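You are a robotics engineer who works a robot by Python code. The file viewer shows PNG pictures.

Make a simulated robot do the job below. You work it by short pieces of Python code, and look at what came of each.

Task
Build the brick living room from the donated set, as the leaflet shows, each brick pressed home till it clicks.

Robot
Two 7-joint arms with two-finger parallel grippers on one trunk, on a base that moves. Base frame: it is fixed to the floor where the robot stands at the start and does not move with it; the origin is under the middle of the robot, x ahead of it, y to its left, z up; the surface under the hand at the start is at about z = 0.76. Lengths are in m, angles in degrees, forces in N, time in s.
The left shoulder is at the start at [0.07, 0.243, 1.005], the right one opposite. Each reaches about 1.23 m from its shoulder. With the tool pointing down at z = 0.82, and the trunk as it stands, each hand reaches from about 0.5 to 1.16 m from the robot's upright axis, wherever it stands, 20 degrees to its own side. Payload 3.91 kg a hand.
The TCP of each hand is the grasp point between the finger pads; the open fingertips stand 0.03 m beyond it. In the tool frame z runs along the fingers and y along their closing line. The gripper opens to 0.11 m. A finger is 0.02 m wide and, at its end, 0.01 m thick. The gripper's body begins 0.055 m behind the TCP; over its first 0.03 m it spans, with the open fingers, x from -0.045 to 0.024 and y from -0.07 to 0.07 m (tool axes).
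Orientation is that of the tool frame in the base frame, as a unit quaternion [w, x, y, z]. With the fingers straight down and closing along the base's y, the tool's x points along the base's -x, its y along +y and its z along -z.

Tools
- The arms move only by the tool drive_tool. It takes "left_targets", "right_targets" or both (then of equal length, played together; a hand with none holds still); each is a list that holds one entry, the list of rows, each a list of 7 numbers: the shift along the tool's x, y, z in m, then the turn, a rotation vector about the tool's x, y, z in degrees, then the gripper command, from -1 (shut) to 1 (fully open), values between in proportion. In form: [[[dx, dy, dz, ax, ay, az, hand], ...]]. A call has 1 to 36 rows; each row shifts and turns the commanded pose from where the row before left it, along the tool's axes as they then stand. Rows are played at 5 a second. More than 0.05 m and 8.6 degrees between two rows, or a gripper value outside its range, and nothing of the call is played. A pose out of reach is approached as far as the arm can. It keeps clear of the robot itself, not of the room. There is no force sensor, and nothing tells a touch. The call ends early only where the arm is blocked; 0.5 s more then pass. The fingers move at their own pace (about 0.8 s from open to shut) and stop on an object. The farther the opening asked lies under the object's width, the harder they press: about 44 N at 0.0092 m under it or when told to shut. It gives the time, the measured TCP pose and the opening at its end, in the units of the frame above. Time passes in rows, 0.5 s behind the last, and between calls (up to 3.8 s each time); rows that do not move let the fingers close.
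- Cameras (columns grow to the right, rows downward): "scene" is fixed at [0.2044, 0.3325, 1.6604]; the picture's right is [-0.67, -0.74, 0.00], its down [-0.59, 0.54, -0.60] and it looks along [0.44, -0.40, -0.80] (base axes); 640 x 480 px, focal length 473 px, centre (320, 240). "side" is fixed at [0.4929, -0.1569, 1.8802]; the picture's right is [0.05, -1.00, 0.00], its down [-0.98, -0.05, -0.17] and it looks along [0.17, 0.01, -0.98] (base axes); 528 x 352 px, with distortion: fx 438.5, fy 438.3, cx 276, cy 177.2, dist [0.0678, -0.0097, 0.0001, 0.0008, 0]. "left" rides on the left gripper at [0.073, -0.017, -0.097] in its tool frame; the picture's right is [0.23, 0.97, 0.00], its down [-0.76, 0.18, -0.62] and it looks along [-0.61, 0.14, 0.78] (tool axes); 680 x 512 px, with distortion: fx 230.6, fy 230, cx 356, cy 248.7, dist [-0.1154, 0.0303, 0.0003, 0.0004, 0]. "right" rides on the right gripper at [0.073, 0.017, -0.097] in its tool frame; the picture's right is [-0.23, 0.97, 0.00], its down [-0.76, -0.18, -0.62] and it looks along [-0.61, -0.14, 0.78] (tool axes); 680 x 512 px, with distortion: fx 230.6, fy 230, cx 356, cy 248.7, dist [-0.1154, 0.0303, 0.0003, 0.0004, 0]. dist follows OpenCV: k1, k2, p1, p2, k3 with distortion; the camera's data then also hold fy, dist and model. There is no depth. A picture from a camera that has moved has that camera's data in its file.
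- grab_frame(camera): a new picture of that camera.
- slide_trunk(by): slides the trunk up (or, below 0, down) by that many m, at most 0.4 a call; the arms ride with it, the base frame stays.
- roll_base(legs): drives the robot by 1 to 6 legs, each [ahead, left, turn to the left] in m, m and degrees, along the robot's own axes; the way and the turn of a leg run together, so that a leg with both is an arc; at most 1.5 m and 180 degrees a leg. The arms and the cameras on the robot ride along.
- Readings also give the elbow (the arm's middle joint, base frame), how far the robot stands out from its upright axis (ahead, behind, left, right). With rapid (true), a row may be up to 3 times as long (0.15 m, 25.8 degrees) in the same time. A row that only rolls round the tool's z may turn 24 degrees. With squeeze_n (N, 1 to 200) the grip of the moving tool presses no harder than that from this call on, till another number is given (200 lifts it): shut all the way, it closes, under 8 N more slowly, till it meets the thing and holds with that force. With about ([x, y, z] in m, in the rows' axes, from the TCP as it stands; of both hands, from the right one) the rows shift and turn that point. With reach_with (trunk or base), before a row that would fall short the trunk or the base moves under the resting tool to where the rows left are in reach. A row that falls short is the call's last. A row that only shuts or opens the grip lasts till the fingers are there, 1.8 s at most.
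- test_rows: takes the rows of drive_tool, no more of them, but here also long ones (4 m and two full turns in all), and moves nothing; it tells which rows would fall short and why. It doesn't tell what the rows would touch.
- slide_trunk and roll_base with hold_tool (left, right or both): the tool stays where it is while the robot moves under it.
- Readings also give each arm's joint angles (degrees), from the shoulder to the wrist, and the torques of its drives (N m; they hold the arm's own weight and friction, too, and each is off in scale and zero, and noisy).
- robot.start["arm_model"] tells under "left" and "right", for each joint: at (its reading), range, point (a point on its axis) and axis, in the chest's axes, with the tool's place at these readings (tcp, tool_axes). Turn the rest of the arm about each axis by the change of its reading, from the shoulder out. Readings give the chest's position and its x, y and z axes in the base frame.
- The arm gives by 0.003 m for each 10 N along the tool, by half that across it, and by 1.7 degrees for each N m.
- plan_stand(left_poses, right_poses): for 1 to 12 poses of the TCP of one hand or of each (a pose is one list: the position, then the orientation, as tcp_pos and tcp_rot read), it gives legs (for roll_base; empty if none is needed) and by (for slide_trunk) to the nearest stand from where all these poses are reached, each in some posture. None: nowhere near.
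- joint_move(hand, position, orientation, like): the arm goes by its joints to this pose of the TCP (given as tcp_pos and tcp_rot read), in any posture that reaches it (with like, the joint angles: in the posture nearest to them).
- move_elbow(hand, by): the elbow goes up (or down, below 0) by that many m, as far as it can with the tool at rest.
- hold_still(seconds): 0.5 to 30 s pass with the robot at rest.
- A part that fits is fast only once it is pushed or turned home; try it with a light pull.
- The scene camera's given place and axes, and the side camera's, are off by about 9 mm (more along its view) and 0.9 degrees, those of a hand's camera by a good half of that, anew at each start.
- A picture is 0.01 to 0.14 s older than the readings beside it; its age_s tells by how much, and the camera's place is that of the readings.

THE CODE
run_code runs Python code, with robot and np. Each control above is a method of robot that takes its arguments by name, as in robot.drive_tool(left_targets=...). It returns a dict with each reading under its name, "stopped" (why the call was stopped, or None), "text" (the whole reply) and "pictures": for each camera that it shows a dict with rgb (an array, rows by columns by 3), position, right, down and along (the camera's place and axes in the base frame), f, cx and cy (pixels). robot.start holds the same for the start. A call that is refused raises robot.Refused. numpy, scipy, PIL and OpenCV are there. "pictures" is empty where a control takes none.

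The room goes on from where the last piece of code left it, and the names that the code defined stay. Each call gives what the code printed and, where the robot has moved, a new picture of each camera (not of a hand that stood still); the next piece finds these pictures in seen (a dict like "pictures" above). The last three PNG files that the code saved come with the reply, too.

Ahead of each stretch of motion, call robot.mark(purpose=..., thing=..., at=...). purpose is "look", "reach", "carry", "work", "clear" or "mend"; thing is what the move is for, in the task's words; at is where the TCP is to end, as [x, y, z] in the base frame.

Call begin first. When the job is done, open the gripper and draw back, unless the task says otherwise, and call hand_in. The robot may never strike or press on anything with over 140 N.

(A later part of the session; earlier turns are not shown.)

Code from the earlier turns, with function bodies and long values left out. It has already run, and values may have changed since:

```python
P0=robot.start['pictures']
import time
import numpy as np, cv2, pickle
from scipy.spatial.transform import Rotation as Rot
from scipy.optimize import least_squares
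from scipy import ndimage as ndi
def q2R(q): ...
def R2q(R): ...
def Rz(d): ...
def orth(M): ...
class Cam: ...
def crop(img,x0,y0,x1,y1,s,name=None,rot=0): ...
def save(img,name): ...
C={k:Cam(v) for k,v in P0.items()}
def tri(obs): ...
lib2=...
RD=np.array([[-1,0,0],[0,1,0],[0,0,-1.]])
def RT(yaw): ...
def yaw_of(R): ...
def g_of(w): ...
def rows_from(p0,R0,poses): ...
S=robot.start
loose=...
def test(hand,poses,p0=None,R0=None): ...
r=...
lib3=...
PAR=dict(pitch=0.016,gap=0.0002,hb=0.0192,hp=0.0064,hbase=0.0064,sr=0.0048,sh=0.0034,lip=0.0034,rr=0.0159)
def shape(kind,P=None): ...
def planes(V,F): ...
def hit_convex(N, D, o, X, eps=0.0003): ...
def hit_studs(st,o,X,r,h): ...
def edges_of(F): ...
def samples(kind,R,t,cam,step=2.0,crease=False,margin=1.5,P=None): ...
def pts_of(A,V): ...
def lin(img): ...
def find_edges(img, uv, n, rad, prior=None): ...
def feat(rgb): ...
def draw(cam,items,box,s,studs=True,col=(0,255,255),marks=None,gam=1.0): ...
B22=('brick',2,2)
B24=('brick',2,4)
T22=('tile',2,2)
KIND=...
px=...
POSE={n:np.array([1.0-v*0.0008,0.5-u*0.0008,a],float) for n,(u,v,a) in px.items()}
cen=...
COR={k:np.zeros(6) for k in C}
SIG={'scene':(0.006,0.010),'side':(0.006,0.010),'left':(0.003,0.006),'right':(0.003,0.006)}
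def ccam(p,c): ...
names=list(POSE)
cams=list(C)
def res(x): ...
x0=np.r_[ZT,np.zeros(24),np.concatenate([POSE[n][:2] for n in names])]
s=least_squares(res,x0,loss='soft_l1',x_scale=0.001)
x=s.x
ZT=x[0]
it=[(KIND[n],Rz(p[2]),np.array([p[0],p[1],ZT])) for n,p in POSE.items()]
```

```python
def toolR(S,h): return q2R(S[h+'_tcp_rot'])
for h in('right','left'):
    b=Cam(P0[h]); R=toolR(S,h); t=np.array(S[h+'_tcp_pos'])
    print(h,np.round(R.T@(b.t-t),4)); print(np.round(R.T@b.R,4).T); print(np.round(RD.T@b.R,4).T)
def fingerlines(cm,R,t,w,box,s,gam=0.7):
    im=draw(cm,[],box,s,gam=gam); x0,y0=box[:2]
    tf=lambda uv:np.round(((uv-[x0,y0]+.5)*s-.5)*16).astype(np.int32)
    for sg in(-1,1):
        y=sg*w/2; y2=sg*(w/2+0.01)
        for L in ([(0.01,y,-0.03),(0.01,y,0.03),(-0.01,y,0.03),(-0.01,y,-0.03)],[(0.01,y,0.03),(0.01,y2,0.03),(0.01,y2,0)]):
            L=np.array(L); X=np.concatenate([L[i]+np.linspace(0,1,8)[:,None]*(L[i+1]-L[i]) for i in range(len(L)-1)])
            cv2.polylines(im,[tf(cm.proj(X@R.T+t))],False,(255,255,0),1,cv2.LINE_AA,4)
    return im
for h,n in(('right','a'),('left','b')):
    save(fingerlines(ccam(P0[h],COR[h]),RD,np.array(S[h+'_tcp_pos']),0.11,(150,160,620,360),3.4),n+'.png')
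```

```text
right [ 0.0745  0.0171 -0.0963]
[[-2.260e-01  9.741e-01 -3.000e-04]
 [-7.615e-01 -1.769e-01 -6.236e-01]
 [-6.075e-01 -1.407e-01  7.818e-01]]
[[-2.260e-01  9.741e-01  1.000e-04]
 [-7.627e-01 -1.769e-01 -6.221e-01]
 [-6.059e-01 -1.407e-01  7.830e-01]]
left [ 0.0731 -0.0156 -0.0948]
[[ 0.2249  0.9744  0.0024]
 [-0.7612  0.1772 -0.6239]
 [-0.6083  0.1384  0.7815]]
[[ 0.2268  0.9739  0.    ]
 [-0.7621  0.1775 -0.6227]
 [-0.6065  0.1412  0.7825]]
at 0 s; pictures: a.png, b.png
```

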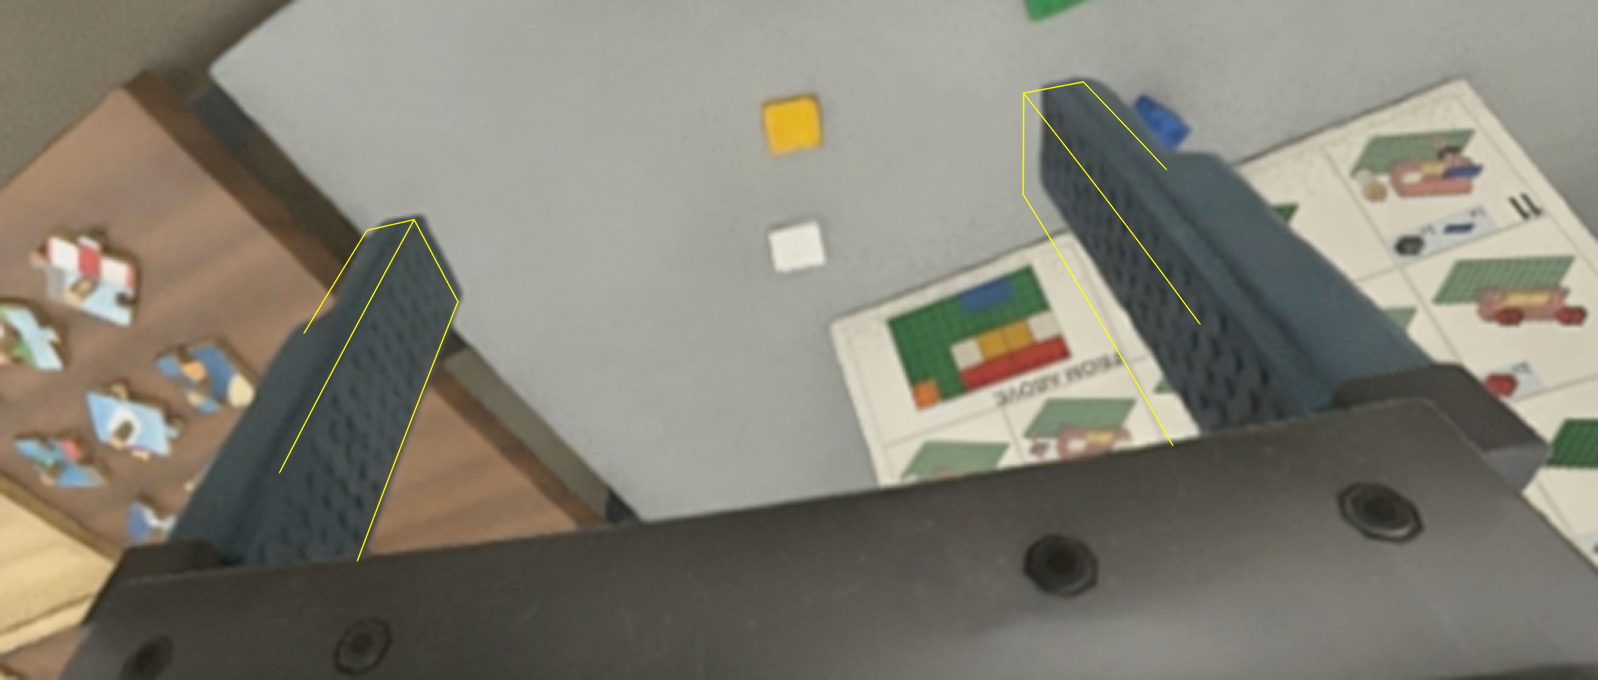

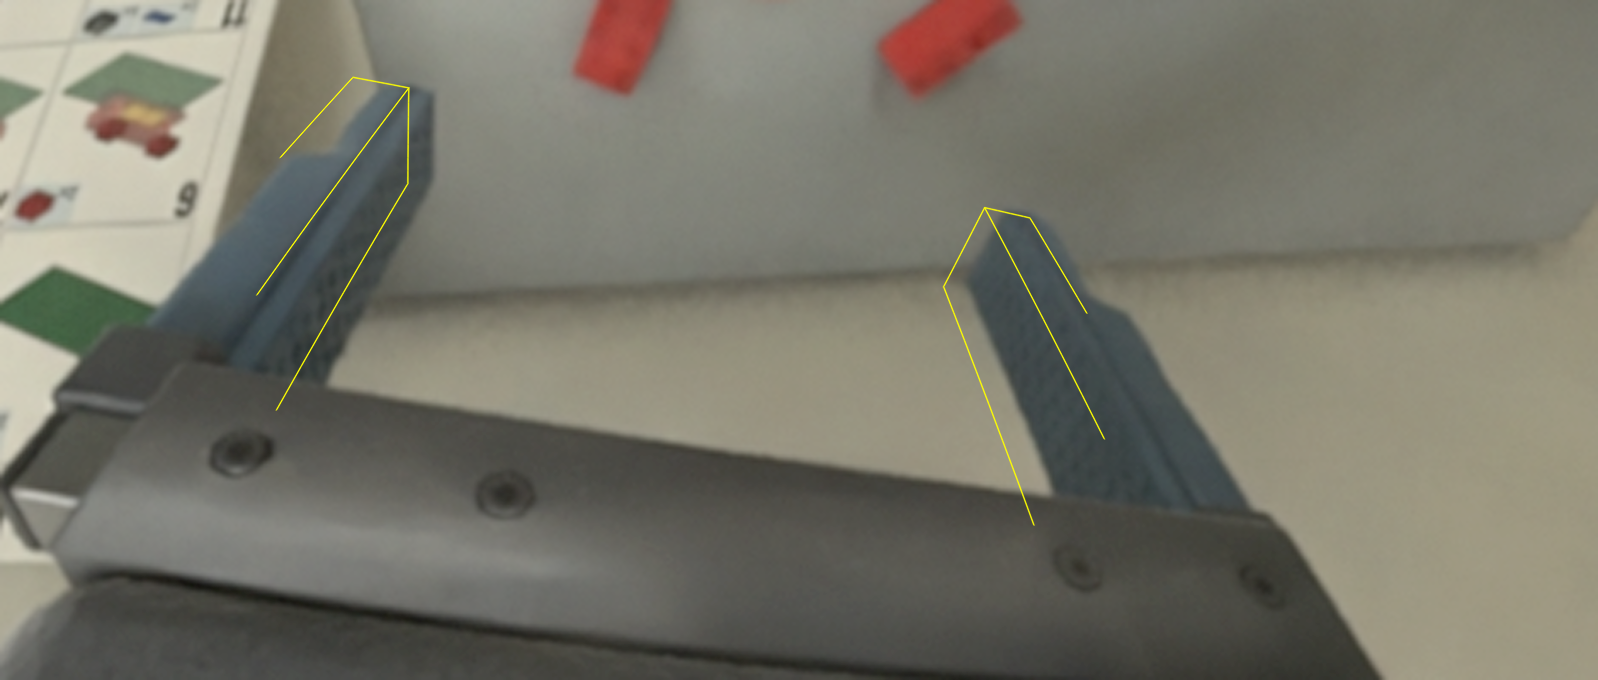

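```python
lib4=r'''
from scipy.spatial.transform import Slerp
def smooth(u): u=np.clip(u,0,1); return u*u*(3-2*u)
def curve(pts,rad):
    pts=[np.array(p,float) for p in pts]; out=[pts[0]]
    for i in range(1,len(pts)-1):
        a,b,c=pts[i-1],pts[i],pts[i+1]; la,lc=np.linalg.norm(a-b),np.linalg.norm(c-b)
        if la<1e-6 or lc<1e-6: continue
        r=rad[i-1] if hasattr(rad,'__len__') else rad
        ra=min(r,la*(0.9 if i==1 else 0.5)); rc=min(r,lc*(0.9 if i==len(pts)-2 else 0.5))
        A=b+(a-b)/la*ra; Cc=b+(c-b)/lc*rc
        for u in np.linspace(0,1,20): out.append((1-u)**2*A+2*u*(1-u)*b+u*u*Cc)
    out.append(pts[-1]); out=np.array(out)
    s=np.r_[0,np.cumsum(np.linalg.norm(np.diff(out,axis=0),axis=1))]
    return out,s
def path(p0,R0,g0,pts,R1=None,g1=None,rad=0.05,v=0.042,turn=(0.1,0.9),grip=(0.1,0.8),nmin=2,acc=3,yawby=None):
    R1=R0 if R1 is None else R1; g1=g0 if g1 is None else g1
    X,s=curve([p0]+list(pts),rad); L=s[-1]
    if yawby is None: sl=lambda f:Slerp([0,1],Rot.from_matrix([R0,R1]))(f).as_matrix()
    else:
        Rm=Rz(-yawby)@R1; sl=lambda f:Rz(yawby*f)@Slerp([0,1],Rot.from_matrix([R0,Rm]))(f).as_matrix()
    def ramp(u,a,b):
        u=np.clip((u-a)/(b-a),0,1); k=0.2; m=1/(1-k)
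        return m*u*u/(2*k) if u<k else (1-m*(1-u)**2/(2*k) if u>1-k else m*(u-k/2))
    for n in range(nmin,80):
        i=np.arange(n)+.5; w=np.minimum(1,np.minimum(i,n-i)/acc); f=np.cumsum(w)/w.sum()
        P=np.c_[[np.interp(f*L,s,X[:,k]) for k in range(3)]].T
        u=(np.arange(n)+1)/n
        poses=[(P[k],sl(ramp(u[k],*turn)),g0+(g1-g0)*float(np.clip((u[k]-grip[0])/(grip[1]-grip[0]),0,1))) for k in range(n)]
        r=np.array(rows_from(p0,R0,poses))
        if np.linalg.norm(r[:,:3],axis=1).max()<=v and np.linalg.norm(r[:,3:6],axis=1).max()<=8.4: return poses
    raise Exception('no path')
def hold(pose,n,g=None): return [(pose[0],pose[1],pose[2] if g is None else g)]*n
def line(a,p,n,R=None,g=None):
    R=a[1] if R is None else R; g=a[2] if g is None else g; sl=Slerp([0,1],Rot.from_matrix([a[1],R]))
    return [(np.array(a[0])+(np.array(p)-a[0])*(k+1)/n,sl((k+1)/n).as_matrix(),a[2]+(g-a[2])*(k+1)/n) for k in range(n)]
def drive(left=None,right=None,quiet=False,**kw):
    global S
    seq={h:p for h,p in(('left',left),('right',right)) if p}
    n=max(len(p) for p in seq.values())
    for h in seq: seq[h]=seq[h]+hold(seq[h][-1],n-len(seq[h]))
    for k in range(0,n,36):
        a={h+'_targets':[rows_from(CMD[h][0],CMD[h][1],p[k:k+36])] for h,p in seq.items()}
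        S=robot.drive_tool(**a,**kw)
        for h,p in seq.items(): CMD[h]=p[k:k+36][-1]
        LOG.append(dict(S=S,cmd=dict(CMD),hands=list(seq)))
        if S['stopped']: print('STOPPED',S['stopped']); break
    for h in seq:
        if not quiet: report(h)
    return S
def report(h):
    p=np.array(S[h+'_tcp_pos']); R=q2R(S[h+'_tcp_rot'])
    print(len(LOG)-1,h,'t=%.1f'%S['clock'],'cmd',np.round(CMD[h][0],4),'yaw %.2f'%yaw_of(CMD[h][1]),'| read-cmd mm',np.round((p-CMD[h][0])*1e3,1),'rot',np.round(np.degrees(Rot.from_matrix(R@CMD[h][1].T).as_rotvec()),2),'w',S[h+'_gripper_width'],'q',S[h+'_joint angles'])
    if h in S['pictures']:
        b=Cam(S['pictures'][h]); print('    cam in cmd frame',np.round(CMD[h][1].T@(b.t-CMD[h][0])*1e3,1),'in read frame',np.round(R.T@(b.t-p)*1e3,1),'age',S['pictures'][h]['age_s'])
def check(left=None,right=None):
    seq={h:p for h,p in(('left',left),('right',right)) if p}
    n=max(len(p) for p in seq.values())
    for h in seq: seq[h]=seq[h]+hold(seq[h][-1],n-len(seq[h]))
    idx=np.unique(np.linspace(0,n-1,min(n,36)).round().astype(int))
    t=robot.test_rows(**{h+'_targets':[rows_from(CMD[h][0],CMD[h][1],[p[i] for i in idx])] for h,p in seq.items()})['text']
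    if 'every row is in reach' not in t: print('CHECK:',t); return False
    return True
'''
open('lib4.py','w').write(lib4); exec(lib4)
LOG=[dict(S=robot.start,cmd=None,hands=['left','right'])]
CMD={h:(np.array(S[h+'_tcp_pos']),RD.copy(),1.0) for h in('left','right')}
LOG[0]['cmd']=dict(CMD)
print({n:np.round(p,3).tolist() for n,p in POSE.items()})
b=POSE['blackB']
robot.mark(purpose='reach',thing='black brick (sofa leg)',at=[b[0],b[1],0.797])
ps=path(*CMD['right'],[[b[0],b[1]+0.006,0.93]],RT(1),g_of(0.075))
print(len(ps)); 
if check(right=ps): drive(right=ps)
print(S['text'])
```

```text
{'base': [0.668, -0.284, 12.7], 'blackA': [0.576, -0.099, 2.0], 'blackB': [0.655, -0.56, 0.0], 'blackC': [0.784, 0.29, -35.0], 'redplate': [0.462, 0.155, 37.0], 'yt1': [0.54, -0.012, -36.0], 'yt2': [0.787, -0.503, 0.0], 'wt1': [0.518, 0.319, 33.0], 'wt2': [0.874, -0.514, 2.0], 'r24a': [0.67, 0.204, 53.0], 'r24b': [0.88, 0.058, 80.0], 'r22a': [0.725, -0.108, -37.0], 'r22b': [0.588, 0.268, -38.0], 'sl1': [0.672, -0.03, 84.0], 'sl2': [0.848, 0.215, 54.0], 'bplate': [0.608, 0.364, 2.0], 'wr1': [0.763, 0.033, 0.0], 'wr2': [0.689, -0.481, 0.0], 'ybrick': [0.743, 0.371, 4.0], 'orange': [0.838, 0.121, 0.0], 'btile': [0.595, -0.455, 13.0], 'blue': [0.835, -0.291, -40.0]}
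8
1 right t=2.7 cmd [ 0.6553 -0.5539  0.93  ] yaw 1.00 | read-cmd mm [-1.3  1.7  1.5] rot [-0.11 -0.   -0.08] w 0.0752 q [97.2, 79.2, -84.0, 109.4, -84.8, 101.6, -150.2]
clock: 2.7
left_tcp_pos: [0.8239, 0.0831, 1.0485]
left_tcp_rot: [-0.002, -0.001, 1.0, 0.001]
left_gripper_width: 0.1099
left_joint angles: [91.1, 27.6, -64.8, 88.6, 90.0, -115.5, 61.1]
left_joint torques: [57.62, 2.96, 16.2, -3.18, -0.13, 0.28, 0.06]
left_elbow: [0.5645, 0.4613, 1.0287]
right_tcp_pos: [0.654, -0.5522, 0.9315]
right_tcp_rot: [0.0, -0.008, 1.0, -0.001]
right_gripper_width: 0.0752
right_joint angles: [97.2, 79.2, -84.0, 109.4, -84.8, 101.6, -150.2]
right_joint torques: [24.7, -4.38, 18.71, -2.15, 0.03, 0.59, -0.72]
right_elbow: [0.2103, -0.7666, 1.0253]
right joints allow a turn about the tool's z of: [320.0, -20.0]
trunk travel left (down, up): [-0.45, 0.49]
robot x, y, heading: [0.0024, -0.0008, -0.1]
stands out: [0.888, 0.27, 0.557, 0.852]
chest position: [0.0093, -0.0024, 1.0031]
chest axes: [[1.0, 0.0, -0.0091], [0.0, 1.0, 0.0031], [0.0091, -0.0031, 1.0]]
at 3 s; pictures: scene, right, side
```

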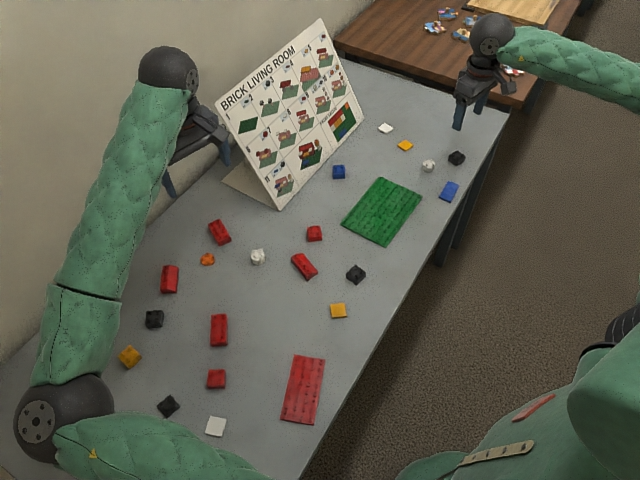

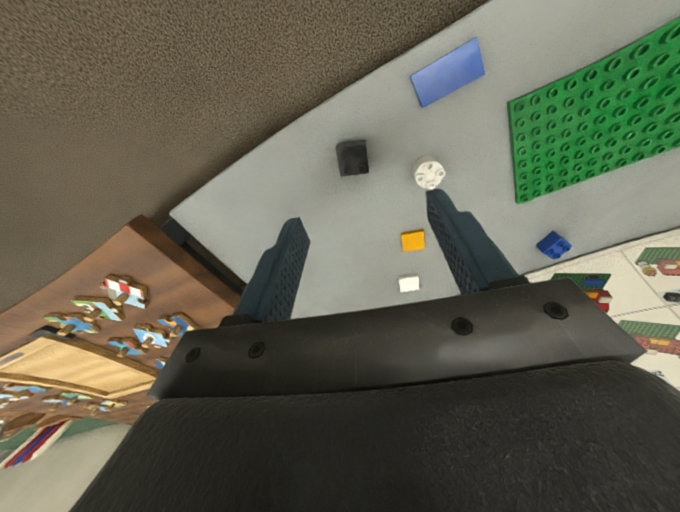

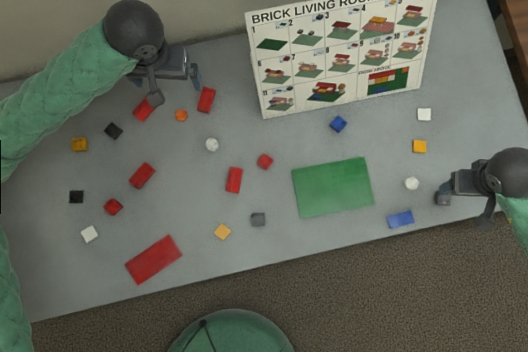

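```python
print(S['pictures'].keys(), seen.keys())
g=robot.grab_frame(camera='right'); print({k:v for k,v in g.items() if k not in('pictures',)})
for p in (seen['right'],g['pictures']['right']):
    print({a:b for a,b in p.items() if a!='rgb'})
    b=Cam(p); h='right'; R=q2R(S[h+'_tcp_rot']); t=np.array(S[h+'_tcp_pos'])
    print(np.round(CMD[h][1].T@(b.t-CMD[h][0])*1e3,1),np.round(R.T@(b.t-t)*1e3,1)); print(np.round(CMD[h][1].T@b.R,4).T)
print(np.abs(seen['right']['rgb'].astype(int)-g['pictures']['right']['rgb']).mean())
crop(seen['right']['rgb'],300,20,680,300,4,'a.png')
```

```text
dict_keys([]) dict_keys(['scene', 'right', 'left', 'side'])
{'stopped': None, 'text': 'taken', 'taken': ''}
{'position': array([ 0.5806, -0.5368,  1.03  ]), 'right': array([ 0.2112,  0.9775, -0.0018]), 'down': array([ 0.7647, -0.1641,  0.6231]), 'along': array([ 0.6088, -0.133 , -0.7821]), 'f': 230.6, 'cx': 356.0, 'cy': 248.7, 'fy': 230.0, 'dist': array([-0.1154,  0.0303,  0.0003,  0.0004,  0.    ]), 'model': 'radial', 'age_s': 0.037}
[  74.4   18.4 -100. ] [ 73.1  16.4 -98.5]
[[-0.2282  0.9736  0.0018]
 [-0.7617 -0.1774 -0.6231]
 [-0.6064 -0.1436  0.7821]]
{'position': array([ 0.5806, -0.5368,  1.03  ]), 'right': array([ 0.2112,  0.9775, -0.0018]), 'down': array([ 0.7647, -0.1641,  0.6231]), 'along': array([ 0.6088, -0.133 , -0.7821]), 'f': 230.6, 'cx': 356.0, 'cy': 248.7, 'fy': 230.0, 'dist': array([-0.1154,  0.0303,  0.0003,  0.0004,  0.    ]), 'model': 'radial', 'age_s': 0.037}
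[  74.4   18.4 -100. ] [ 73.1  16.4 -98.5]
[[-0.2282  0.9736  0.0018]
 [-0.7617 -0.1774 -0.6231]
 [-0.6064 -0.1436  0.7821]]
6.879463465073529
at 3 s; pictures: a.png
```

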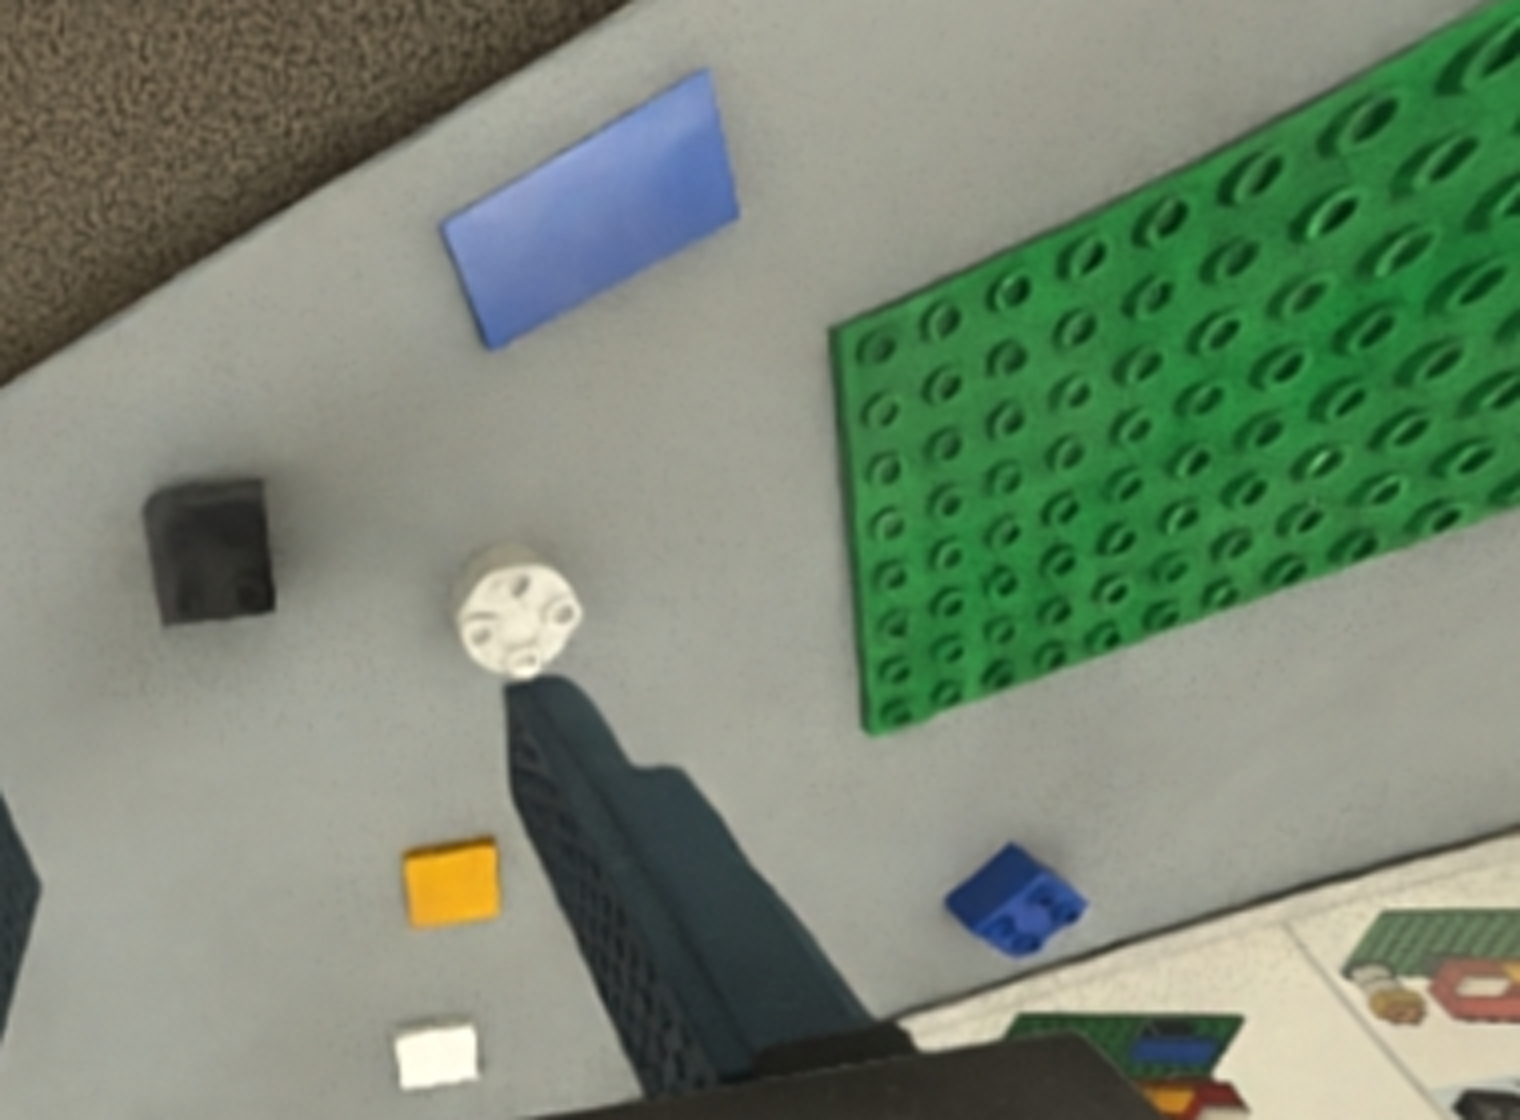

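```python
t0=time.time()
fr=[robot.grab_frame(camera='right')['pictures']['right'] for i in range(6)]
print(time.time()-t0,[round(np.abs(f['rgb'].astype(int)-fr[0]['rgb']).mean(),2) for f in fr],[round(f['rgb'].mean(),2) for f in fr],seen['right']['rgb'].mean())
crop(fr[0]['rgb'],300,20,680,300,4,'a.png')
av=np.mean([f['rgb'] for f in fr],0).round().astype(np.uint8)
crop(av,300,20,680,300,4,'b.png')
```

```text
34.8413405418396 [np.float64(0.0), np.float64(4.98), np.float64(3.53), np.float64(2.42), np.float64(5.74), np.float64(1.95)] [np.float64(89.11), np.float64(93.86), np.float64(92.28), np.float64(87.35), np.float64(94.64), np.float64(89.62)] 93.68035098805147
at 3 s; pictures: a.png, b.png
```

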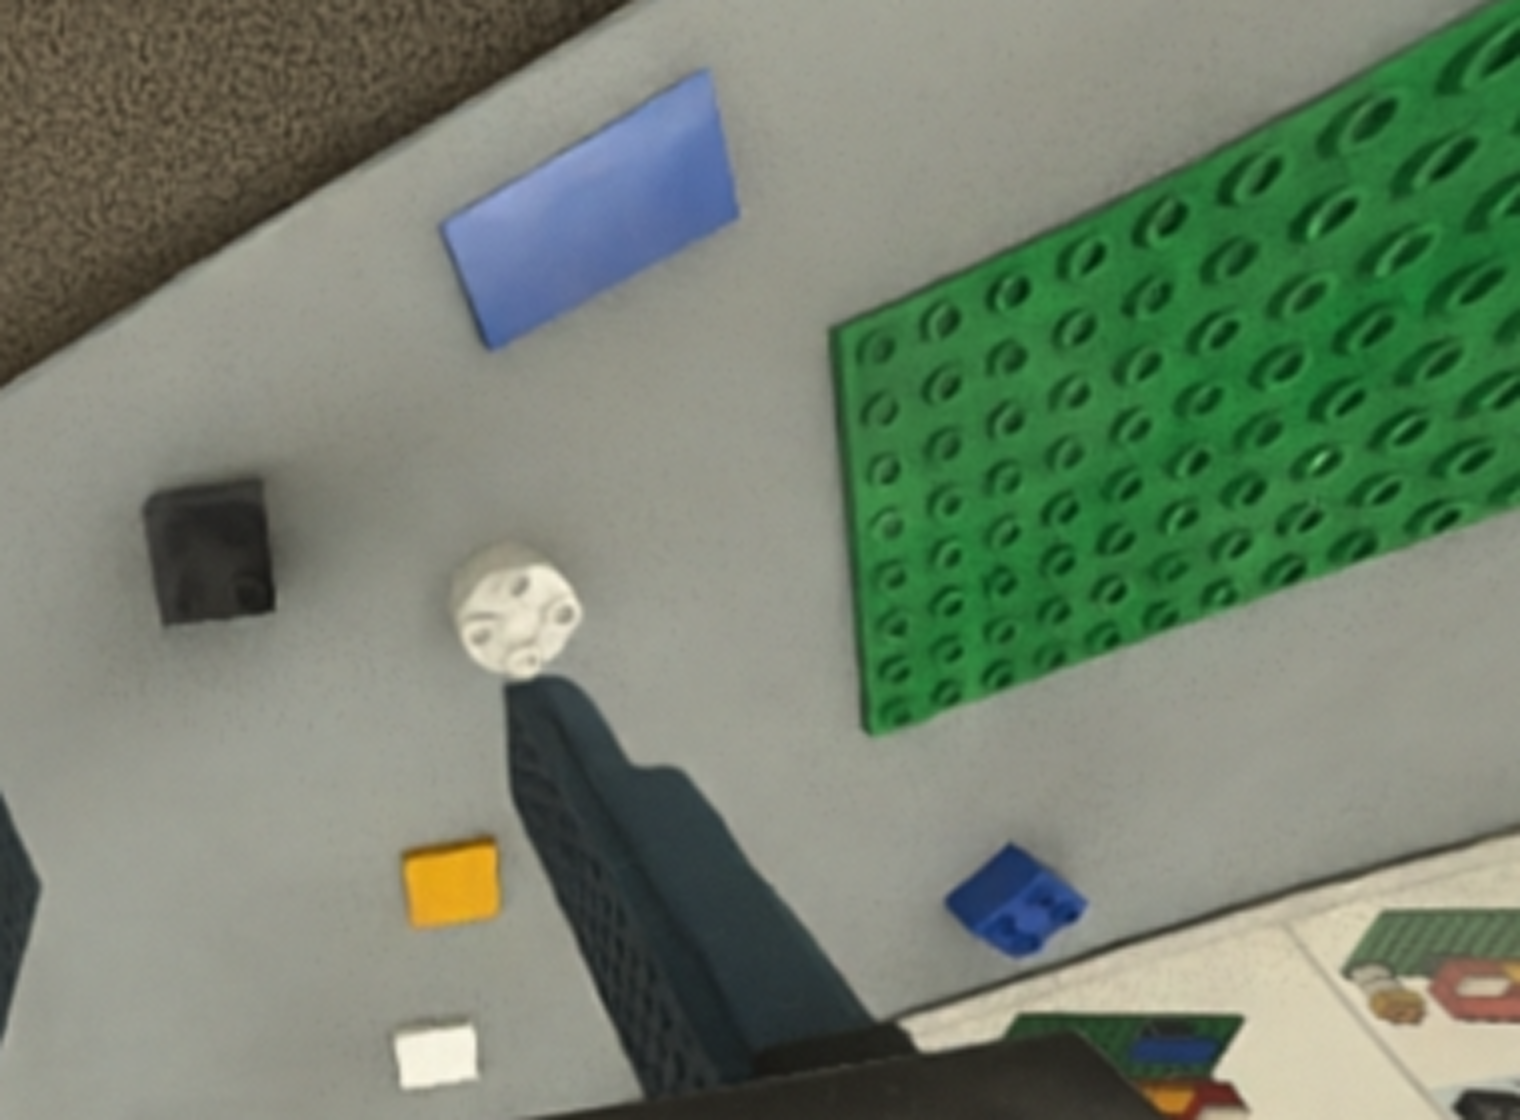

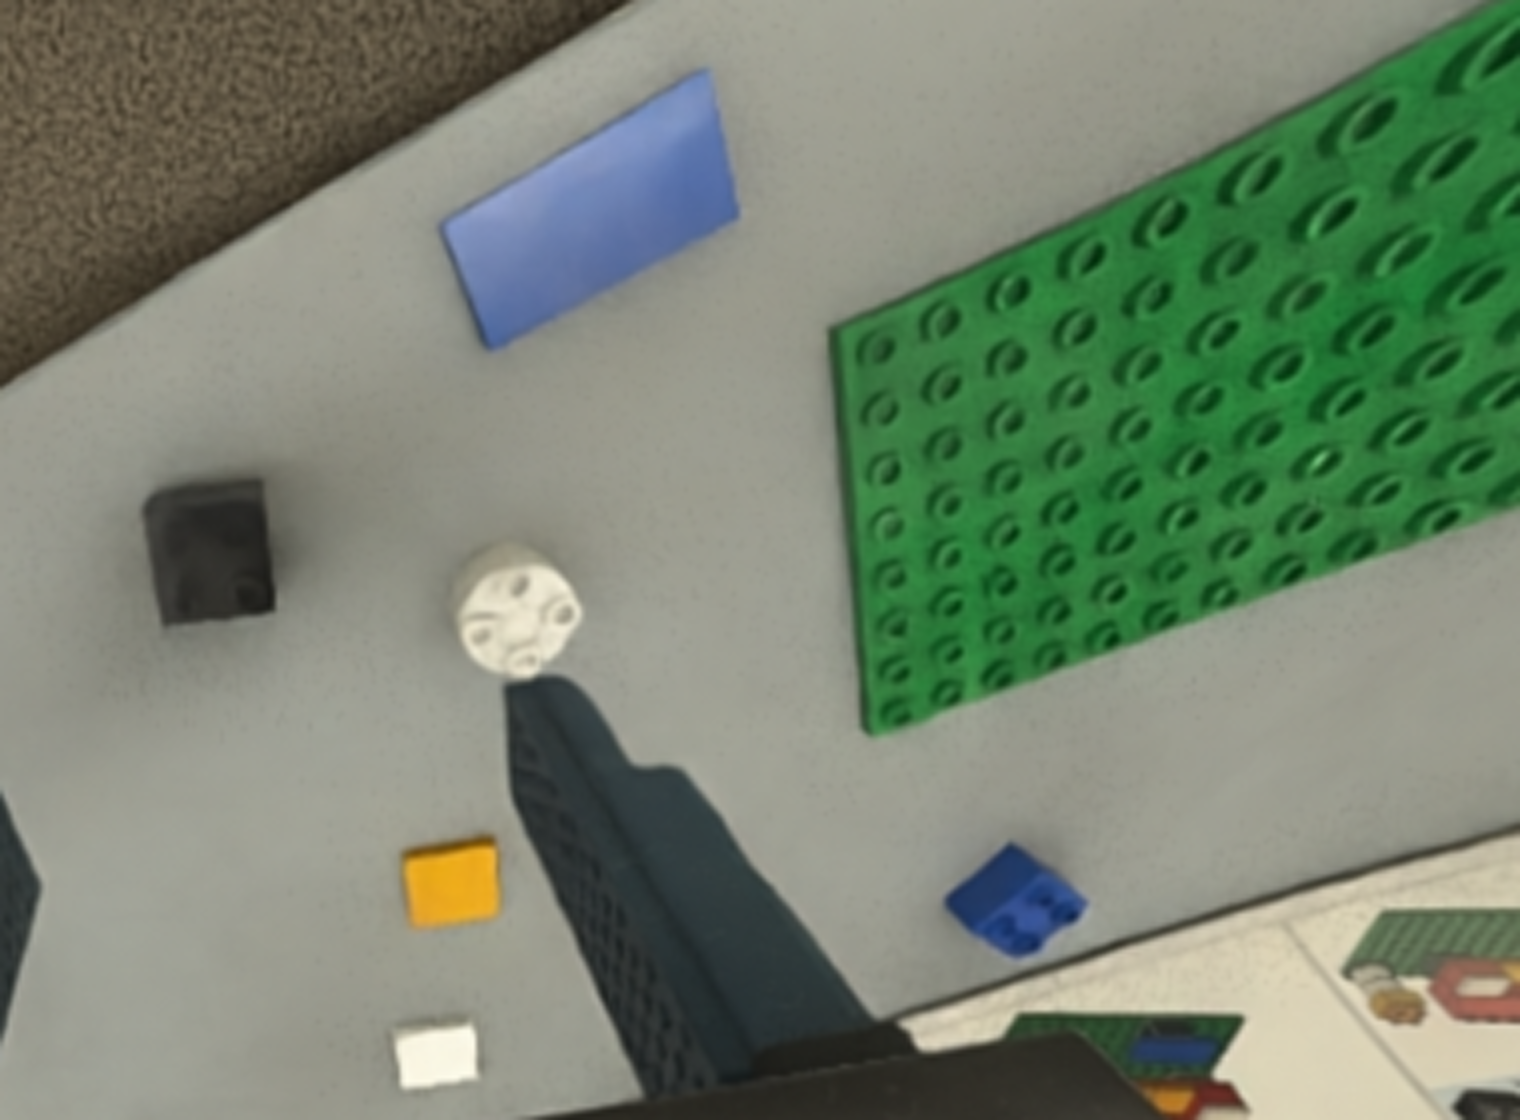

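```python
lib5=r'''
MOUNT={h:(orth(np.array([[s*0.2265,0.974,0],[-0.7623,s*0.1773,-0.6225],[-0.6063,s*0.141,0.7827]]).T),np.array([0.073,-s*0.017,-0.097])) for h,s in(('left',1),('right',-1))}
def rv(v): return cv2.Rodrigues(np.asarray(v,float).reshape(3,1))[0]
SHP=['pitch','hb','hp','hbase','lip','rr']
def parof(X):
    P=dict(PAR); P.update(zip(SHP,X['shape'])); return P
def add_shot(cam,pic,St=None,where=None,cmd=None):
    St=St or S; sh=dict(cam=cam,p=pic,F=feat(pic['rgb']),where=dict(where or WHERE),id=len(SHOTS),skip=set(),St=St,cmd=dict(cmd or CMD))
    if cam in MOUNT:
        b=Cam(pic); Rm,tm=MOUNT[cam]; R1=b.R@Rm.T; t1=b.t-R1@tm
        R2=q2R(St[cam+'_tcp_rot']); t2=np.array(St[cam+'_tcp_pos'])
        sh['m1']=(R1,t1); sh['m2']=(R2,t2); sh['R0']=orth(R1+R2); sh['t0']=(t1+t2)/2; sh['w']=St[cam+'_gripper_width']
        k='s%d'%sh['id']; X[k]=np.zeros(6); PRI[k]=(np.zeros(6),np.r_[[0.0008]*3,[0.002]*3])
    SHOTS.append(sh); return sh
def tool_pose(sh,X):
    d=X['s%d'%sh['id']]; return rv(d[3:])@sh['R0'],sh['t0']+d[:3]
def cam_pose(sh,X):
    c=X[sh['cam']]
    if sh['cam'] in MOUNT:
        R,t=tool_pose(sh,X); Rm,tm=MOUNT[sh['cam']]; R0,t0=R@Rm,t+R@tm
    else:
        b=Cam(sh['p']); R0,t0=b.R,b.t
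    return R0@rv(c[3:]),t0+R0@c[:3]
def cam_keys(sh): return [sh['cam']]+(['s%d'%sh['id']] if sh['cam'] in MOUNT else [])
def camof(sh): return Cam(sh['p'],*cam_pose(sh,X))
def rz(a): c,s=np.cos(a),np.sin(a); return np.array([[c,-s,0],[s,c,0],[0,0,1.]])
def slot(n,X):
    col,row,nb,npl,yaw=SLOT[n]; P=parof(X); p=P['pitch']
    return Rz(yaw),np.array([(row-4)*p,(6-col)*p,P['hbase']+nb*P['hb']+npl*P['hp']])
def table_pose(key,X):
    v=X[key]; return rz(v[2]),np.array([v[0],v[1],X['zt'][0]])
def part_pose(sh,n,X):
    w=sh['where'][n]
    if w[0]=='table': return table_pose(w[1],X)
    if w[0]=='built':
        Rb,tb=table_pose(sh['where']['base'][1],X); R,t=slot(n,X)
        if len(w)>1: d=X[w[1]]; R=rv(d[3:])@R; t=t+d[:3]
        return Rb@R,tb+Rb@t
    if w[0]=='held':
        R,t=tool_pose(sh,X); d=X[w[2]]
        return R@RD@rv(d[3:])@Rz(w[3]),t+R@RD@d[:3]
def part_keys(sh,n):
    w=sh['where'][n]
    if w[0]=='table': return [w[1],'zt']
    if w[0]=='built': return [sh['where']['base'][1],'zt','shape']+list(w[1:])
    return ['s%d'%sh['id'],w[2]]
def items(sh,names=None):
    return {n:(KIND[n],)+part_pose(sh,n,X) for n,w in sh['where'].items() if (names is None or n in names) and not(w[0]=='held' and w[1]!=sh['cam']) and w[0]!='gone'}
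BODY={'right':[(0,512),(60,512),(142,400),(150,370),(180,318),(225,312),(380,298),(500,283),(542,264),(580,262),(612,288),(648,350),(680,390),(680,512)],
      'left':[(0,512),(30,500),(148,345),(143,296),(176,250),(215,256),(380,289),(526,304),(566,366),(660,490),(680,512)]}
def finger_pts(w):
    out=[]
    for sg in(-1,1):
        for prof in ([(0,0.03),(0.0105,0.03),(0.012,0.005),(0,0.005)],[(0,0.012),(0.018,0.012),(0.026,-0.045),(0,-0.045)]):
            out.append(np.array([(x,sg*(w/2+y),z) for y,z in prof for x in(-0.0105,0.0105)]))
    return out
def gmask(sh,dil=3):
    H,W=sh['p']['rgb'].shape[:2]; m=np.zeros((H,W),np.uint8)
    if sh['cam'] in MOUNT:
        cv2.fillPoly(m,[np.array(BODY[sh['cam']],np.int32)],1); cm=camof(sh); R,t=tool_pose(sh,X)
        for V in finger_pts(sh['w']): cv2.fillConvexPoly(m,cv2.convexHull(cm.proj(V@R.T+t).round().astype(np.int32)),1)
        m=cv2.dilate(m,np.ones((2*dil+1,2*dil+1),np.uint8))
    for poly in sh.get('mask',[]): cv2.fillPoly(m,[np.array(poly,np.int32)],1)
    m[:4]=1;m[-4:]=1;m[:,:4]=1;m[:,-4:]=1
    return m
def measure(sh,rad,names=None,gmin=2.5,crease=False,step=2.5):
    cm=camof(sh); its=items(sh); P=parof(X); m=gmask(sh,sh.get('dil',3)); H,W=m.shape; blocks=[]
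    geo={}
    for n,(k,R,t) in its.items():
        V,F,st,h=shape(k,P); geo[n]=(V,planes(V,F),st,h)
    for n,(k,R,t) in its.items():
        if (names is not None and n not in names) or n in sh['skip']: continue
        c=(t-cm.t)@cm.R
        if c[2]<0.03 and n!='base': continue
        A=samples(k,R,t,cm,step=step,crease=crease,P=P)
        if not len(A): continue
        V=geo[n][0]; L=pts_of(A,V); Wp=L@R.T+t; uv=cm.proj(Wp); cc=(Wp-cm.t)@cm.R
        ok=(cc[:,2]>0.03)&(uv[:,0]>0)&(uv[:,0]<W-1)&(uv[:,1]>0)&(uv[:,1]<H-1)&(np.hypot(cc[:,0],cc[:,1])<1.9*cc[:,2])
        ok[ok]=m[uv[ok,1].round().astype(int),uv[ok,0].round().astype(int)]==0
        if ok.sum()<3: continue
        A,Wp,uv=A[ok],Wp[ok],uv[ok]
        d=(V[A[:,1].astype(int)]-V[A[:,0].astype(int)])@R.T; d/=np.linalg.norm(d,axis=1,keepdims=True)
        tg=cm.proj(Wp+1e-4*d)-uv; tg/=np.linalg.norm(tg,axis=1,keepdims=True)+1e-12; nr=np.c_[tg[:,1],-tg[:,0]]
        cen=cm.proj(Wp+0.02*(V.mean(0)@R.T+t-Wp)); nr*=np.sign(((uv-cen)*nr).sum(1))[:,None]
        ok=np.ones(len(A),bool); dist=np.linalg.norm(Wp-cm.t,axis=1)[:,None]
        for n2,(k2,R2,t2) in its.items():
            if n2==n or np.linalg.norm(t2-t)>0.25: continue
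            V2,(N2,D2),st2,h2=geo[n2]; o=R2.T@(cm.t-t2)
            same=COLOR[n2]==COLOR[n]
            for e in(-2,0,2):
                Q=cm.t+cm.ray(uv+e*nr)*(dist+(0.2 if same and e>0 else -0.002*abs(e))); Q=(Q-t2)@R2
                ok&=~hit_convex(N2,D2,o,Q,eps=0.001)
            if len(st2):
                Q=(Wp-t2)@R2; ok&=~(hit_studs(st2[np.linalg.norm((st2@R2.T+t2-t)[:,:2,None],axis=1,ord=np.inf).ravel()>(0 if n2!='base' and False else 0)][[not inside(k,R,t,q@R2.T+t2,P) for q in st2]],o,Q,P['sr']+0.0005,P['sh'])&(Q[:,2]<h2+P['sh']))
        if ok.sum()<3: continue
        A,uv,nr=A[ok],uv[ok],nr[ok]
        off,g=find_edges(sh['F'],uv,nr,rad); ok=g>gmin
        if ok.sum()<3: continue
        blocks.append(dict(sh=sh,n=n,A=A[ok],q=(uv+off[:,None]*nr)[ok],nr=nr[ok],w=np.clip(g[ok]/8,0.3,1)))
    return blocks
def inside(k,R,t,q,P):
    l=(q-t)@R; return abs(l[0])<k[1]*P['pitch']/2 and abs(l[1])<k[2]*P['pitch']/2 and abs(l[2])<0.002
def block_res(b,free=None):
    sh,n=b['sh'],b['n']; P=parof(X); L=pts_of(b['A'],shape(KIND[n],P)[0]); R,t=part_pose(sh,n,X); Wp=L@R.T+t
    Rc,tc=cam_pose(sh,X); cm=Cam(sh['p'],Rc,tc); uv=cm.proj(Wp); bk='b_'+sh['cam']
    r=((uv-b['q'])*b['nr']).sum(1)+X[bk][0]*b['A'][:,3]
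    if free is None: return r
    e=1e-6; G=np.stack([((cm.proj(Wp+e*a)-uv)*b['nr']).sum(1)/e for a in np.eye(3)],1); J={}
    for k in set(cam_keys(sh)+part_keys(sh,n)+['shape']):
        if k not in free: continue
        cols=[]
        for i in range(len(X[k])):
            old=X[k][i]; X[k][i]=old+e
            L2=pts_of(b['A'],shape(KIND[n],parof(X))[0]) if k=='shape' else L
            R2,t2=part_pose(sh,n,X); Rc2,tc2=cam_pose(sh,X); X[k][i]=old
            W2=((L2@R2.T+t2)-tc2)@Rc2@Rc.T+tc; cols.append(((W2-Wp)*G).sum(1)/e)
        J[k]=np.stack(cols,1)
    if bk in free: J[bk]=b['A'][:,3:4]
    return r,J
EXTRA=[]
def solve(blocks,free,it=3,sig=0.6,c=0.5):
    global COV,IDX
    free=[k for k in dict.fromkeys(free)]; IDX={}; m=0
    for k in free: IDX[k]=slice(m,m+len(X[k])); m+=len(X[k])
    for _ in range(it):
        Hs=np.zeros((m,m)); g=np.zeros(m)
        for k in free:
            mu,sg=PRI.get(k,(X[k].copy(),np.full(len(X[k]),0.3))); s=IDX[k]
            Hs[s,s]+=np.diag(1/sg**2); g[s]+=(X[k]-mu)/sg**2
        for keys,fn in EXTRA:
            ks=[k for k in keys if k in IDX]
            if not ks: continue
            r=fn(X); J=np.zeros((len(r),m))
            for k in ks:
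                for i in range(len(X[k])):
                    old=X[k][i]; X[k][i]=old+1e-6; J[:,IDX[k].start+i]=(fn(X)-r)/1e-6; X[k][i]=old
            Hs+=J.T@J; g+=J.T@r
        for b in blocks:
            r,J=block_res(b,IDX); w=b['w']/(1+(r/c)**2)/sig**2*b['sh'].get('wt',1)
            if not J: continue
            ii=np.concatenate([np.arange(IDX[k].start,IDX[k].stop) for k in J]); Jm=np.concatenate(list(J.values()),1)
            Hs[np.ix_(ii,ii)]+=Jm.T@(Jm*w[:,None]); g[ii]+=Jm.T@(w*r)
        d=-np.linalg.solve(Hs,g)
        for k in free: X[k]+=d[IDX[k]]
    COV=np.linalg.inv(Hs); PAR.update(parof(X))
def sd(k): return np.sqrt(np.diag(COV)[IDX[k]])
def fit(shots,free,rads=(3,2,1.5),names=None,**kw):
    for rad in rads:
        bl=sum([measure(sh,rad,names,**kw) for sh in shots],[]); solve(bl,free,it=3,c=max(0.4,rad/3))
    for sh in shots:
        sh['bl']=[b for b in bl if b['sh'] is sh]
    return bl
def stats(sh):
    print('shot',sh['id'],sh['cam'],' '.join('%s:%d/%+.2f/%.2f'%(b['n'],len(b['A']),np.median(block_res(b)),np.median(abs(block_res(b)))) for b in sh['bl']))
def show(sh,box,s,name,names=None,studs=True,gam=0.8,marks=True):
    mk=np.concatenate([b['q'] for b in sh['bl']]) if marks and sh.get('bl') else None
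    save(draw(camof(sh),list(items(sh,names).values()),box,s,studs=studs,marks=mk,gam=gam),name)
'''
open('lib5.py','w').write(lib5); exec(lib5)
COLOR={n:c for c,l in dict(g=['base'],k=['blackA','blackB','blackC','bplate'],r=['redplate','r24a','r24b','r22a','r22b','sl1','sl2'],y=['yt1','yt2','ybrick'],w=['wt1','wt2','wr1','wr2'],o=['orange'],b=['btile','blue']).items() for n in l}
X={};PRI={};SHOTS=[];SLOT={}
for k in COR:
    X[k]=COR[k].copy(); PRI[k]=(np.zeros(6),np.array([SIG[k][0]]*3+[SIG[k][1]]*3)); X['b_'+k]=np.zeros(1); PRI['b_'+k]=(np.zeros(1),np.array([0.3]))
X['zt']=np.array([ZT]); PRI['zt']=(np.array([0.76]),np.array([0.005]))
X['shape']=np.array([PAR[k] for k in SHP]); PRI['shape']=(X['shape'].copy(),np.array([0.0003,0.002,0.002,0.003,0.003,0.001]))
WHERE={}
for n,p in POSE.items(): X[n]=np.array([p[0],p[1],np.radians(p[2])]); WHERE[n]=('table',n)
for k in('scene','side','left','right'): add_shot(k,P0[k],robot.start,cmd=LOG[0]['cmd'])
add_shot('right',seen['right'])
SHOTS[1]['mask']=[[(140,85),(170,85),(170,115),(140,108)]]
t0=time.time()
free=['scene','side','left','right','zt','s2','s3','s4']+list(POSE)
fit(SHOTS,free,rads=(4,3))
free+=['shape']+['b_'+k for k in COR]
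fit(SHOTS,free,rads=(2,1.5)); print(time.time()-t0)
def summary(keys):
    for k in keys:
        v=X[k]; s_=sd(k) if k in IDX else 0*v
        if k=='shape' or len(v)==1: print(k,np.round(v*(1 if k[:2]=='b_' else 1e3),2),'+-',np.round(s_*(1 if k[:2]=='b_' else 1e3),2))
        elif len(v)==6: print(k,np.round(v[:3]*1e3,2),np.round(np.degrees(v[3:]),2),'+-',np.round(s_[:3]*1e3,2),np.round(np.degrees(s_[3:]),2))
        else: print(k,np.round(v[:2]*1e3,2),np.round(np.degrees(v[2]),2),'+-',np.round(s_[:2]*1e3,2),np.round(np.degrees(s_[2]),2))
summary(free)
for sh in SHOTS: stats(sh)
show(SHOTS[4],(300,20,680,300),4,'a.png'); show(SHOTS[3],(310,0,680,260),4,'b.png'); show(SHOTS[2],(60,0,660,200),2.6,'c.png')
```

```text
Traceback (most recent call last):
  File "code13", line 174, in <module>
    fit(SHOTS,free,rads=(4,3))
    ~~~^^^^^^^^^^^^^^^^^^^^^^^
numpy._core._exceptions._ArrayMemoryError: Unable to allocate 6.14 PiB for an array with shape (864514676755443,) and data type float64
at 3 s; pictures: none, as the robot has not moved
```

```python
lib3=lib3.replace("uv=cam.proj(np.array([V[i],V[j]])@R.T+t); L=np.linalg.norm(uv[1]-uv[0])",
 "da,db=V[i]-o,V[j]-o; L=cam.fx*np.arccos(np.clip(da@db/np.linalg.norm(da)/np.linalg.norm(db),-1,1))")
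open('lib3.py','w').write(lib3); exec(lib3)
def draw(cam,items,box,s,studs=True,col=(0,255,255),marks=None,gam=1.0):
    x0,y0,x1,y1=[int(v) for v in box]; H,W=cam.rgb.shape[:2]; x0=max(x0,0);y0=max(y0,0);x1=min(x1,W);y1=min(y1,H)
    im=crop(cam.rgb,x0,y0,x1,y1,s); im=((im/255.)**gam*255).astype(np.uint8)
    tf=lambda uv:np.round(((uv-[x0,y0]+.5)*s-.5)*16).astype(np.int32)
    def pl(Xw):
        c=(Xw-cam.t)@cam.R; ok=(c[:,2]>0.02)&(np.hypot(c[:,0],c[:,1])<2.2*c[:,2])
        if ok.sum()>1: cv2.polylines(im,[tf(cam.proj(Xw[ok]))],False,col,1,cv2.LINE_AA,4)
    for kind,R,t in items:
        V,F,st,h=shape(kind); N,D=planes(V,F); o=R.T@(cam.t-t); vis=(N@o-D)>0
        for (i,j),(f1,f2) in edges_of(F).items():
            if (vis[f1]!=vis[f2]) or (vis[f1] and N[f1]@N[f2]<0.9): pl((V[i]+np.linspace(0,1,24)[:,None]*(V[j]-V[i]))@R.T+t)
        if studs:
            th=np.linspace(0,2*np.pi,20); c=np.c_[np.cos(th),np.sin(th),0*th]*PAR['sr']+[0,0,PAR['sh']]
            for q in st: pl((q+c)@R.T+t)
    if marks is not None:
        for q in marks: cv2.circle(im,tuple(int(v) for v in tf(np.array(q))),24,(255,0,255),-1,cv2.LINE_AA,4)
    return im
t0=time.time()
free=['scene','side','left','right','zt','s2','s3','s4']+list(POSE)
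fit(SHOTS,free,rads=(4,3))
free+=['shape']+['b_'+k for k in COR]
fit(SHOTS,free,rads=(2,1.5)); print(time.time()-t0)
def summary(keys):
    for k in keys:
        v=X[k]; s_=sd(k) if k in IDX else 0*v
        if k=='shape' or len(v)==1: print(k,np.round(v*(1 if k[:2]=='b_' else 1e3),2),'+-',np.round(s_*(1 if k[:2]=='b_' else 1e3),2))
        elif len(v)==6: print(k,np.round(v[:3]*1e3,2),np.round(np.degrees(v[3:]),2),'+-',np.round(s_[:3]*1e3,2),np.round(np.degrees(s_[3:]),2))
        else: print(k,np.round(v[:2]*1e3,2),np.round(np.degrees(v[2]),2),'+-',np.round(s_[:2]*1e3,2),np.round(np.degrees(s_[2]),2))
summary(free)
for sh in SHOTS: stats(sh)
show(SHOTS[4],(300,20,680,300),4,'a.png'); show(SHOTS[3],(310,0,680,260),4,'b.png'); show(SHOTS[2],(60,0,660,200),2.6,'c.png')
```

```text
17.026909828186035
scene [-0.25 -1.97 -4.89] [-0.18 -0.57  0.28] +- [3.07 2.79 3.39] [0.1  0.13 0.15]
side [ 1.95 -2.14  6.56] [-0.21 -0.63 -0.4 ] +- [3.01 3.51 3.05] [0.17 0.13 0.18]
left [ 0.54  2.12 -5.12] [ 0.04 -0.22  0.25] +- [2.19 2.12 2.05] [0.2  0.16 0.17]
right [ 0.22 -2.27  4.35] [-0.03 -0.26 -0.12] +- [2.35 2.16 2.08] [0.13 0.15 0.16]
zt [759.26] +- [2.4]
s2 [-0.11  0.01  0.38] [-0.01  0.01 -0.04] +- [0.79 0.79 0.78] [0.11 0.11 0.11]
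s3 [ 0.03  0.13 -0.17] [ 0.01  0.   -0.07] +- [0.63 0.61 0.66] [0.09 0.1  0.08]
s4 [ 0.04 -0.13 -0.18] [-0.04 -0.01  0.07] +- [0.63 0.61 0.66] [0.09 0.1  0.08]
base [ 669.7  -282.56] 13.74 +- [2.14 2.06] 0.2
blackA [576.   -97.36] 4.78 +- [2.13 2.06] 1.82
blackB [ 654.89 -558.34] -4.74 +- [2.4  2.46] 0.64
blackC [784.67 291.44] -36.07 +- [2.69 2.73] 1.12
redplate [463.34 155.81] 37.61 +- [2.36 2.39] 0.28
yt1 [540.64  -9.58] -36.2 +- [2.18 2.12] 1.61
yt2 [ 787.8  -501.25] -0.46 +- [2.47 2.41] 1.07
wt1 [519.73 321.19] 36.34 +- [2.62 2.75] 1.48
wt2 [ 875.27 -512.62] 0.05 +- [2.63 2.52] 1.45
r24a [672.48 205.81] 53.36 +- [2.45 2.46] 0.45
r24b [882.1  58. ] 78.53 +- [2.54 2.33] 0.5
r22a [ 725.19 -106.36] -33.73 +- [2.19 2.06] 0.85
r22b [589.26 269.42] -40.78 +- [2.52 2.61] 1.57
sl1 [672.98 -30.42] 83.08 +- [2.19 2.09] 0.63
sl2 [850.25 215.6 ] 54.04 +- [2.67 2.6 ] 0.59
bplate [610.1  366.87] 3.28 +- [2.72 2.87] 1.09
wr1 [762.97  33.93] 3.74 +- [2.31 2.2 ] 15.52
wr2 [ 688.69 -478.48] 47.56 +- [2.33 2.31] 3.41
ybrick [744.13 371.89] 9.06 +- [2.79 2.93] 0.99
orange [839.61 121.75] 25.43 +- [2.53 2.4 ] 17.19
btile [ 596.05 -453.65] 17.56 +- [2.25 2.25] 0.3
blue [ 834.85 -290.22] -39.84 +- [2.33 2.2 ] 0.81
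shape [16.12 18.64  5.47  4.6   6.64 15.7 ] +- [0.06 0.32 0.37 0.43 1.14 0.16]
b_scene [-0.16] +- [0.04]
b_right [-0.23] +- [0.06]
b_left [-0.34] +- [0.06]
b_side [-0.23] +- [0.04]
shot 0 scene base:79/-0.03/0.15 blackA:20/-0.01/0.06 blackB:13/-0.05/0.33 blackC:20/-0.09/0.16 redplate:70/-0.03/0.11 yt1:20/+0.02/0.13 yt2:12/+0.54/0.54 wt1:21/+0.16/0.16 wt2:12/+0.24/0.24 r24a:32/+0.22/0.27 r24b:27/+0.10/0.20 r22a:18/-0.04/0.14 r22b:22/+0.06/0.18 sl1:24/-0.08/0.15 sl2:29/+0.03/0.10 bplate:20/-0.11/0.11 wr1:23/-0.03/0.36 wr2:16/-0.32/0.70 ybrick:20/+0.01/0.15 orange:22/+0.03/0.24 btile:20/-0.20/0.21 blue:15/-0.18/0.26
shot 1 side base:96/-0.07/0.16 blackA:16/-0.34/0.34 blackB:15/-0.47/0.81 blackC:14/-0.11/0.11 redplate:54/+0.00/0.06 yt1:16/-0.03/0.11 yt2:16/+0.13/0.13 wt1:16/-0.03/0.25 wt2:16/-0.07/0.13 r24a:26/+0.01/0.16 r24b:24/+0.24/0.24 r22a:16/+0.10/0.19 r22b:16/+0.06/0.18 sl1:26/-0.06/0.15 sl2:13/+0.16/0.16 bplate:14/-0.03/0.09 wr1:24/+0.14/0.20 wr2:23/+0.25/0.46 ybrick:14/+0.01/0.10 orange:24/+0.16/0.16 btile:26/-0.12/0.13 blue:16/-0.09/0.11
shot 2 left blackC:24/-0.02/0.14 r24a:40/+0.22/0.23 r24b:41/-0.04/0.26 r22a:21/-0.31/0.32 sl1:11/+0.23/0.34 sl2:38/+0.13/0.14 bplate:9/-0.07/0.10 wr1:22/-0.28/0.28 ybrick:19/+0.01/0.10 orange:24/-0.02/0.08 blue:18/-0.02/0.20
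shot 3 right base:104/+0.04/0.16 blackB:24/-0.18/0.18 yt2:21/+0.08/0.17 wt2:18/+0.01/0.31 r24b:14/+0.01/0.07 r22a:14/-0.06/0.10 sl1:10/-0.06/0.08 wr1:5/+0.60/0.60 wr2:20/+0.25/0.38 btile:38/-0.08/0.12 blue:3/-0.03/0.03
shot 4 right base:76/+0.03/0.16 blackB:43/-0.08/0.13 yt2:21/-0.06/0.13 wt2:13/-0.16/0.27 wr2:12/-0.28/0.43 btile:60/+0.09/0.21 blue:19/-0.00/0.16
at 3 s; pictures: a.png, b.png, c.png
```

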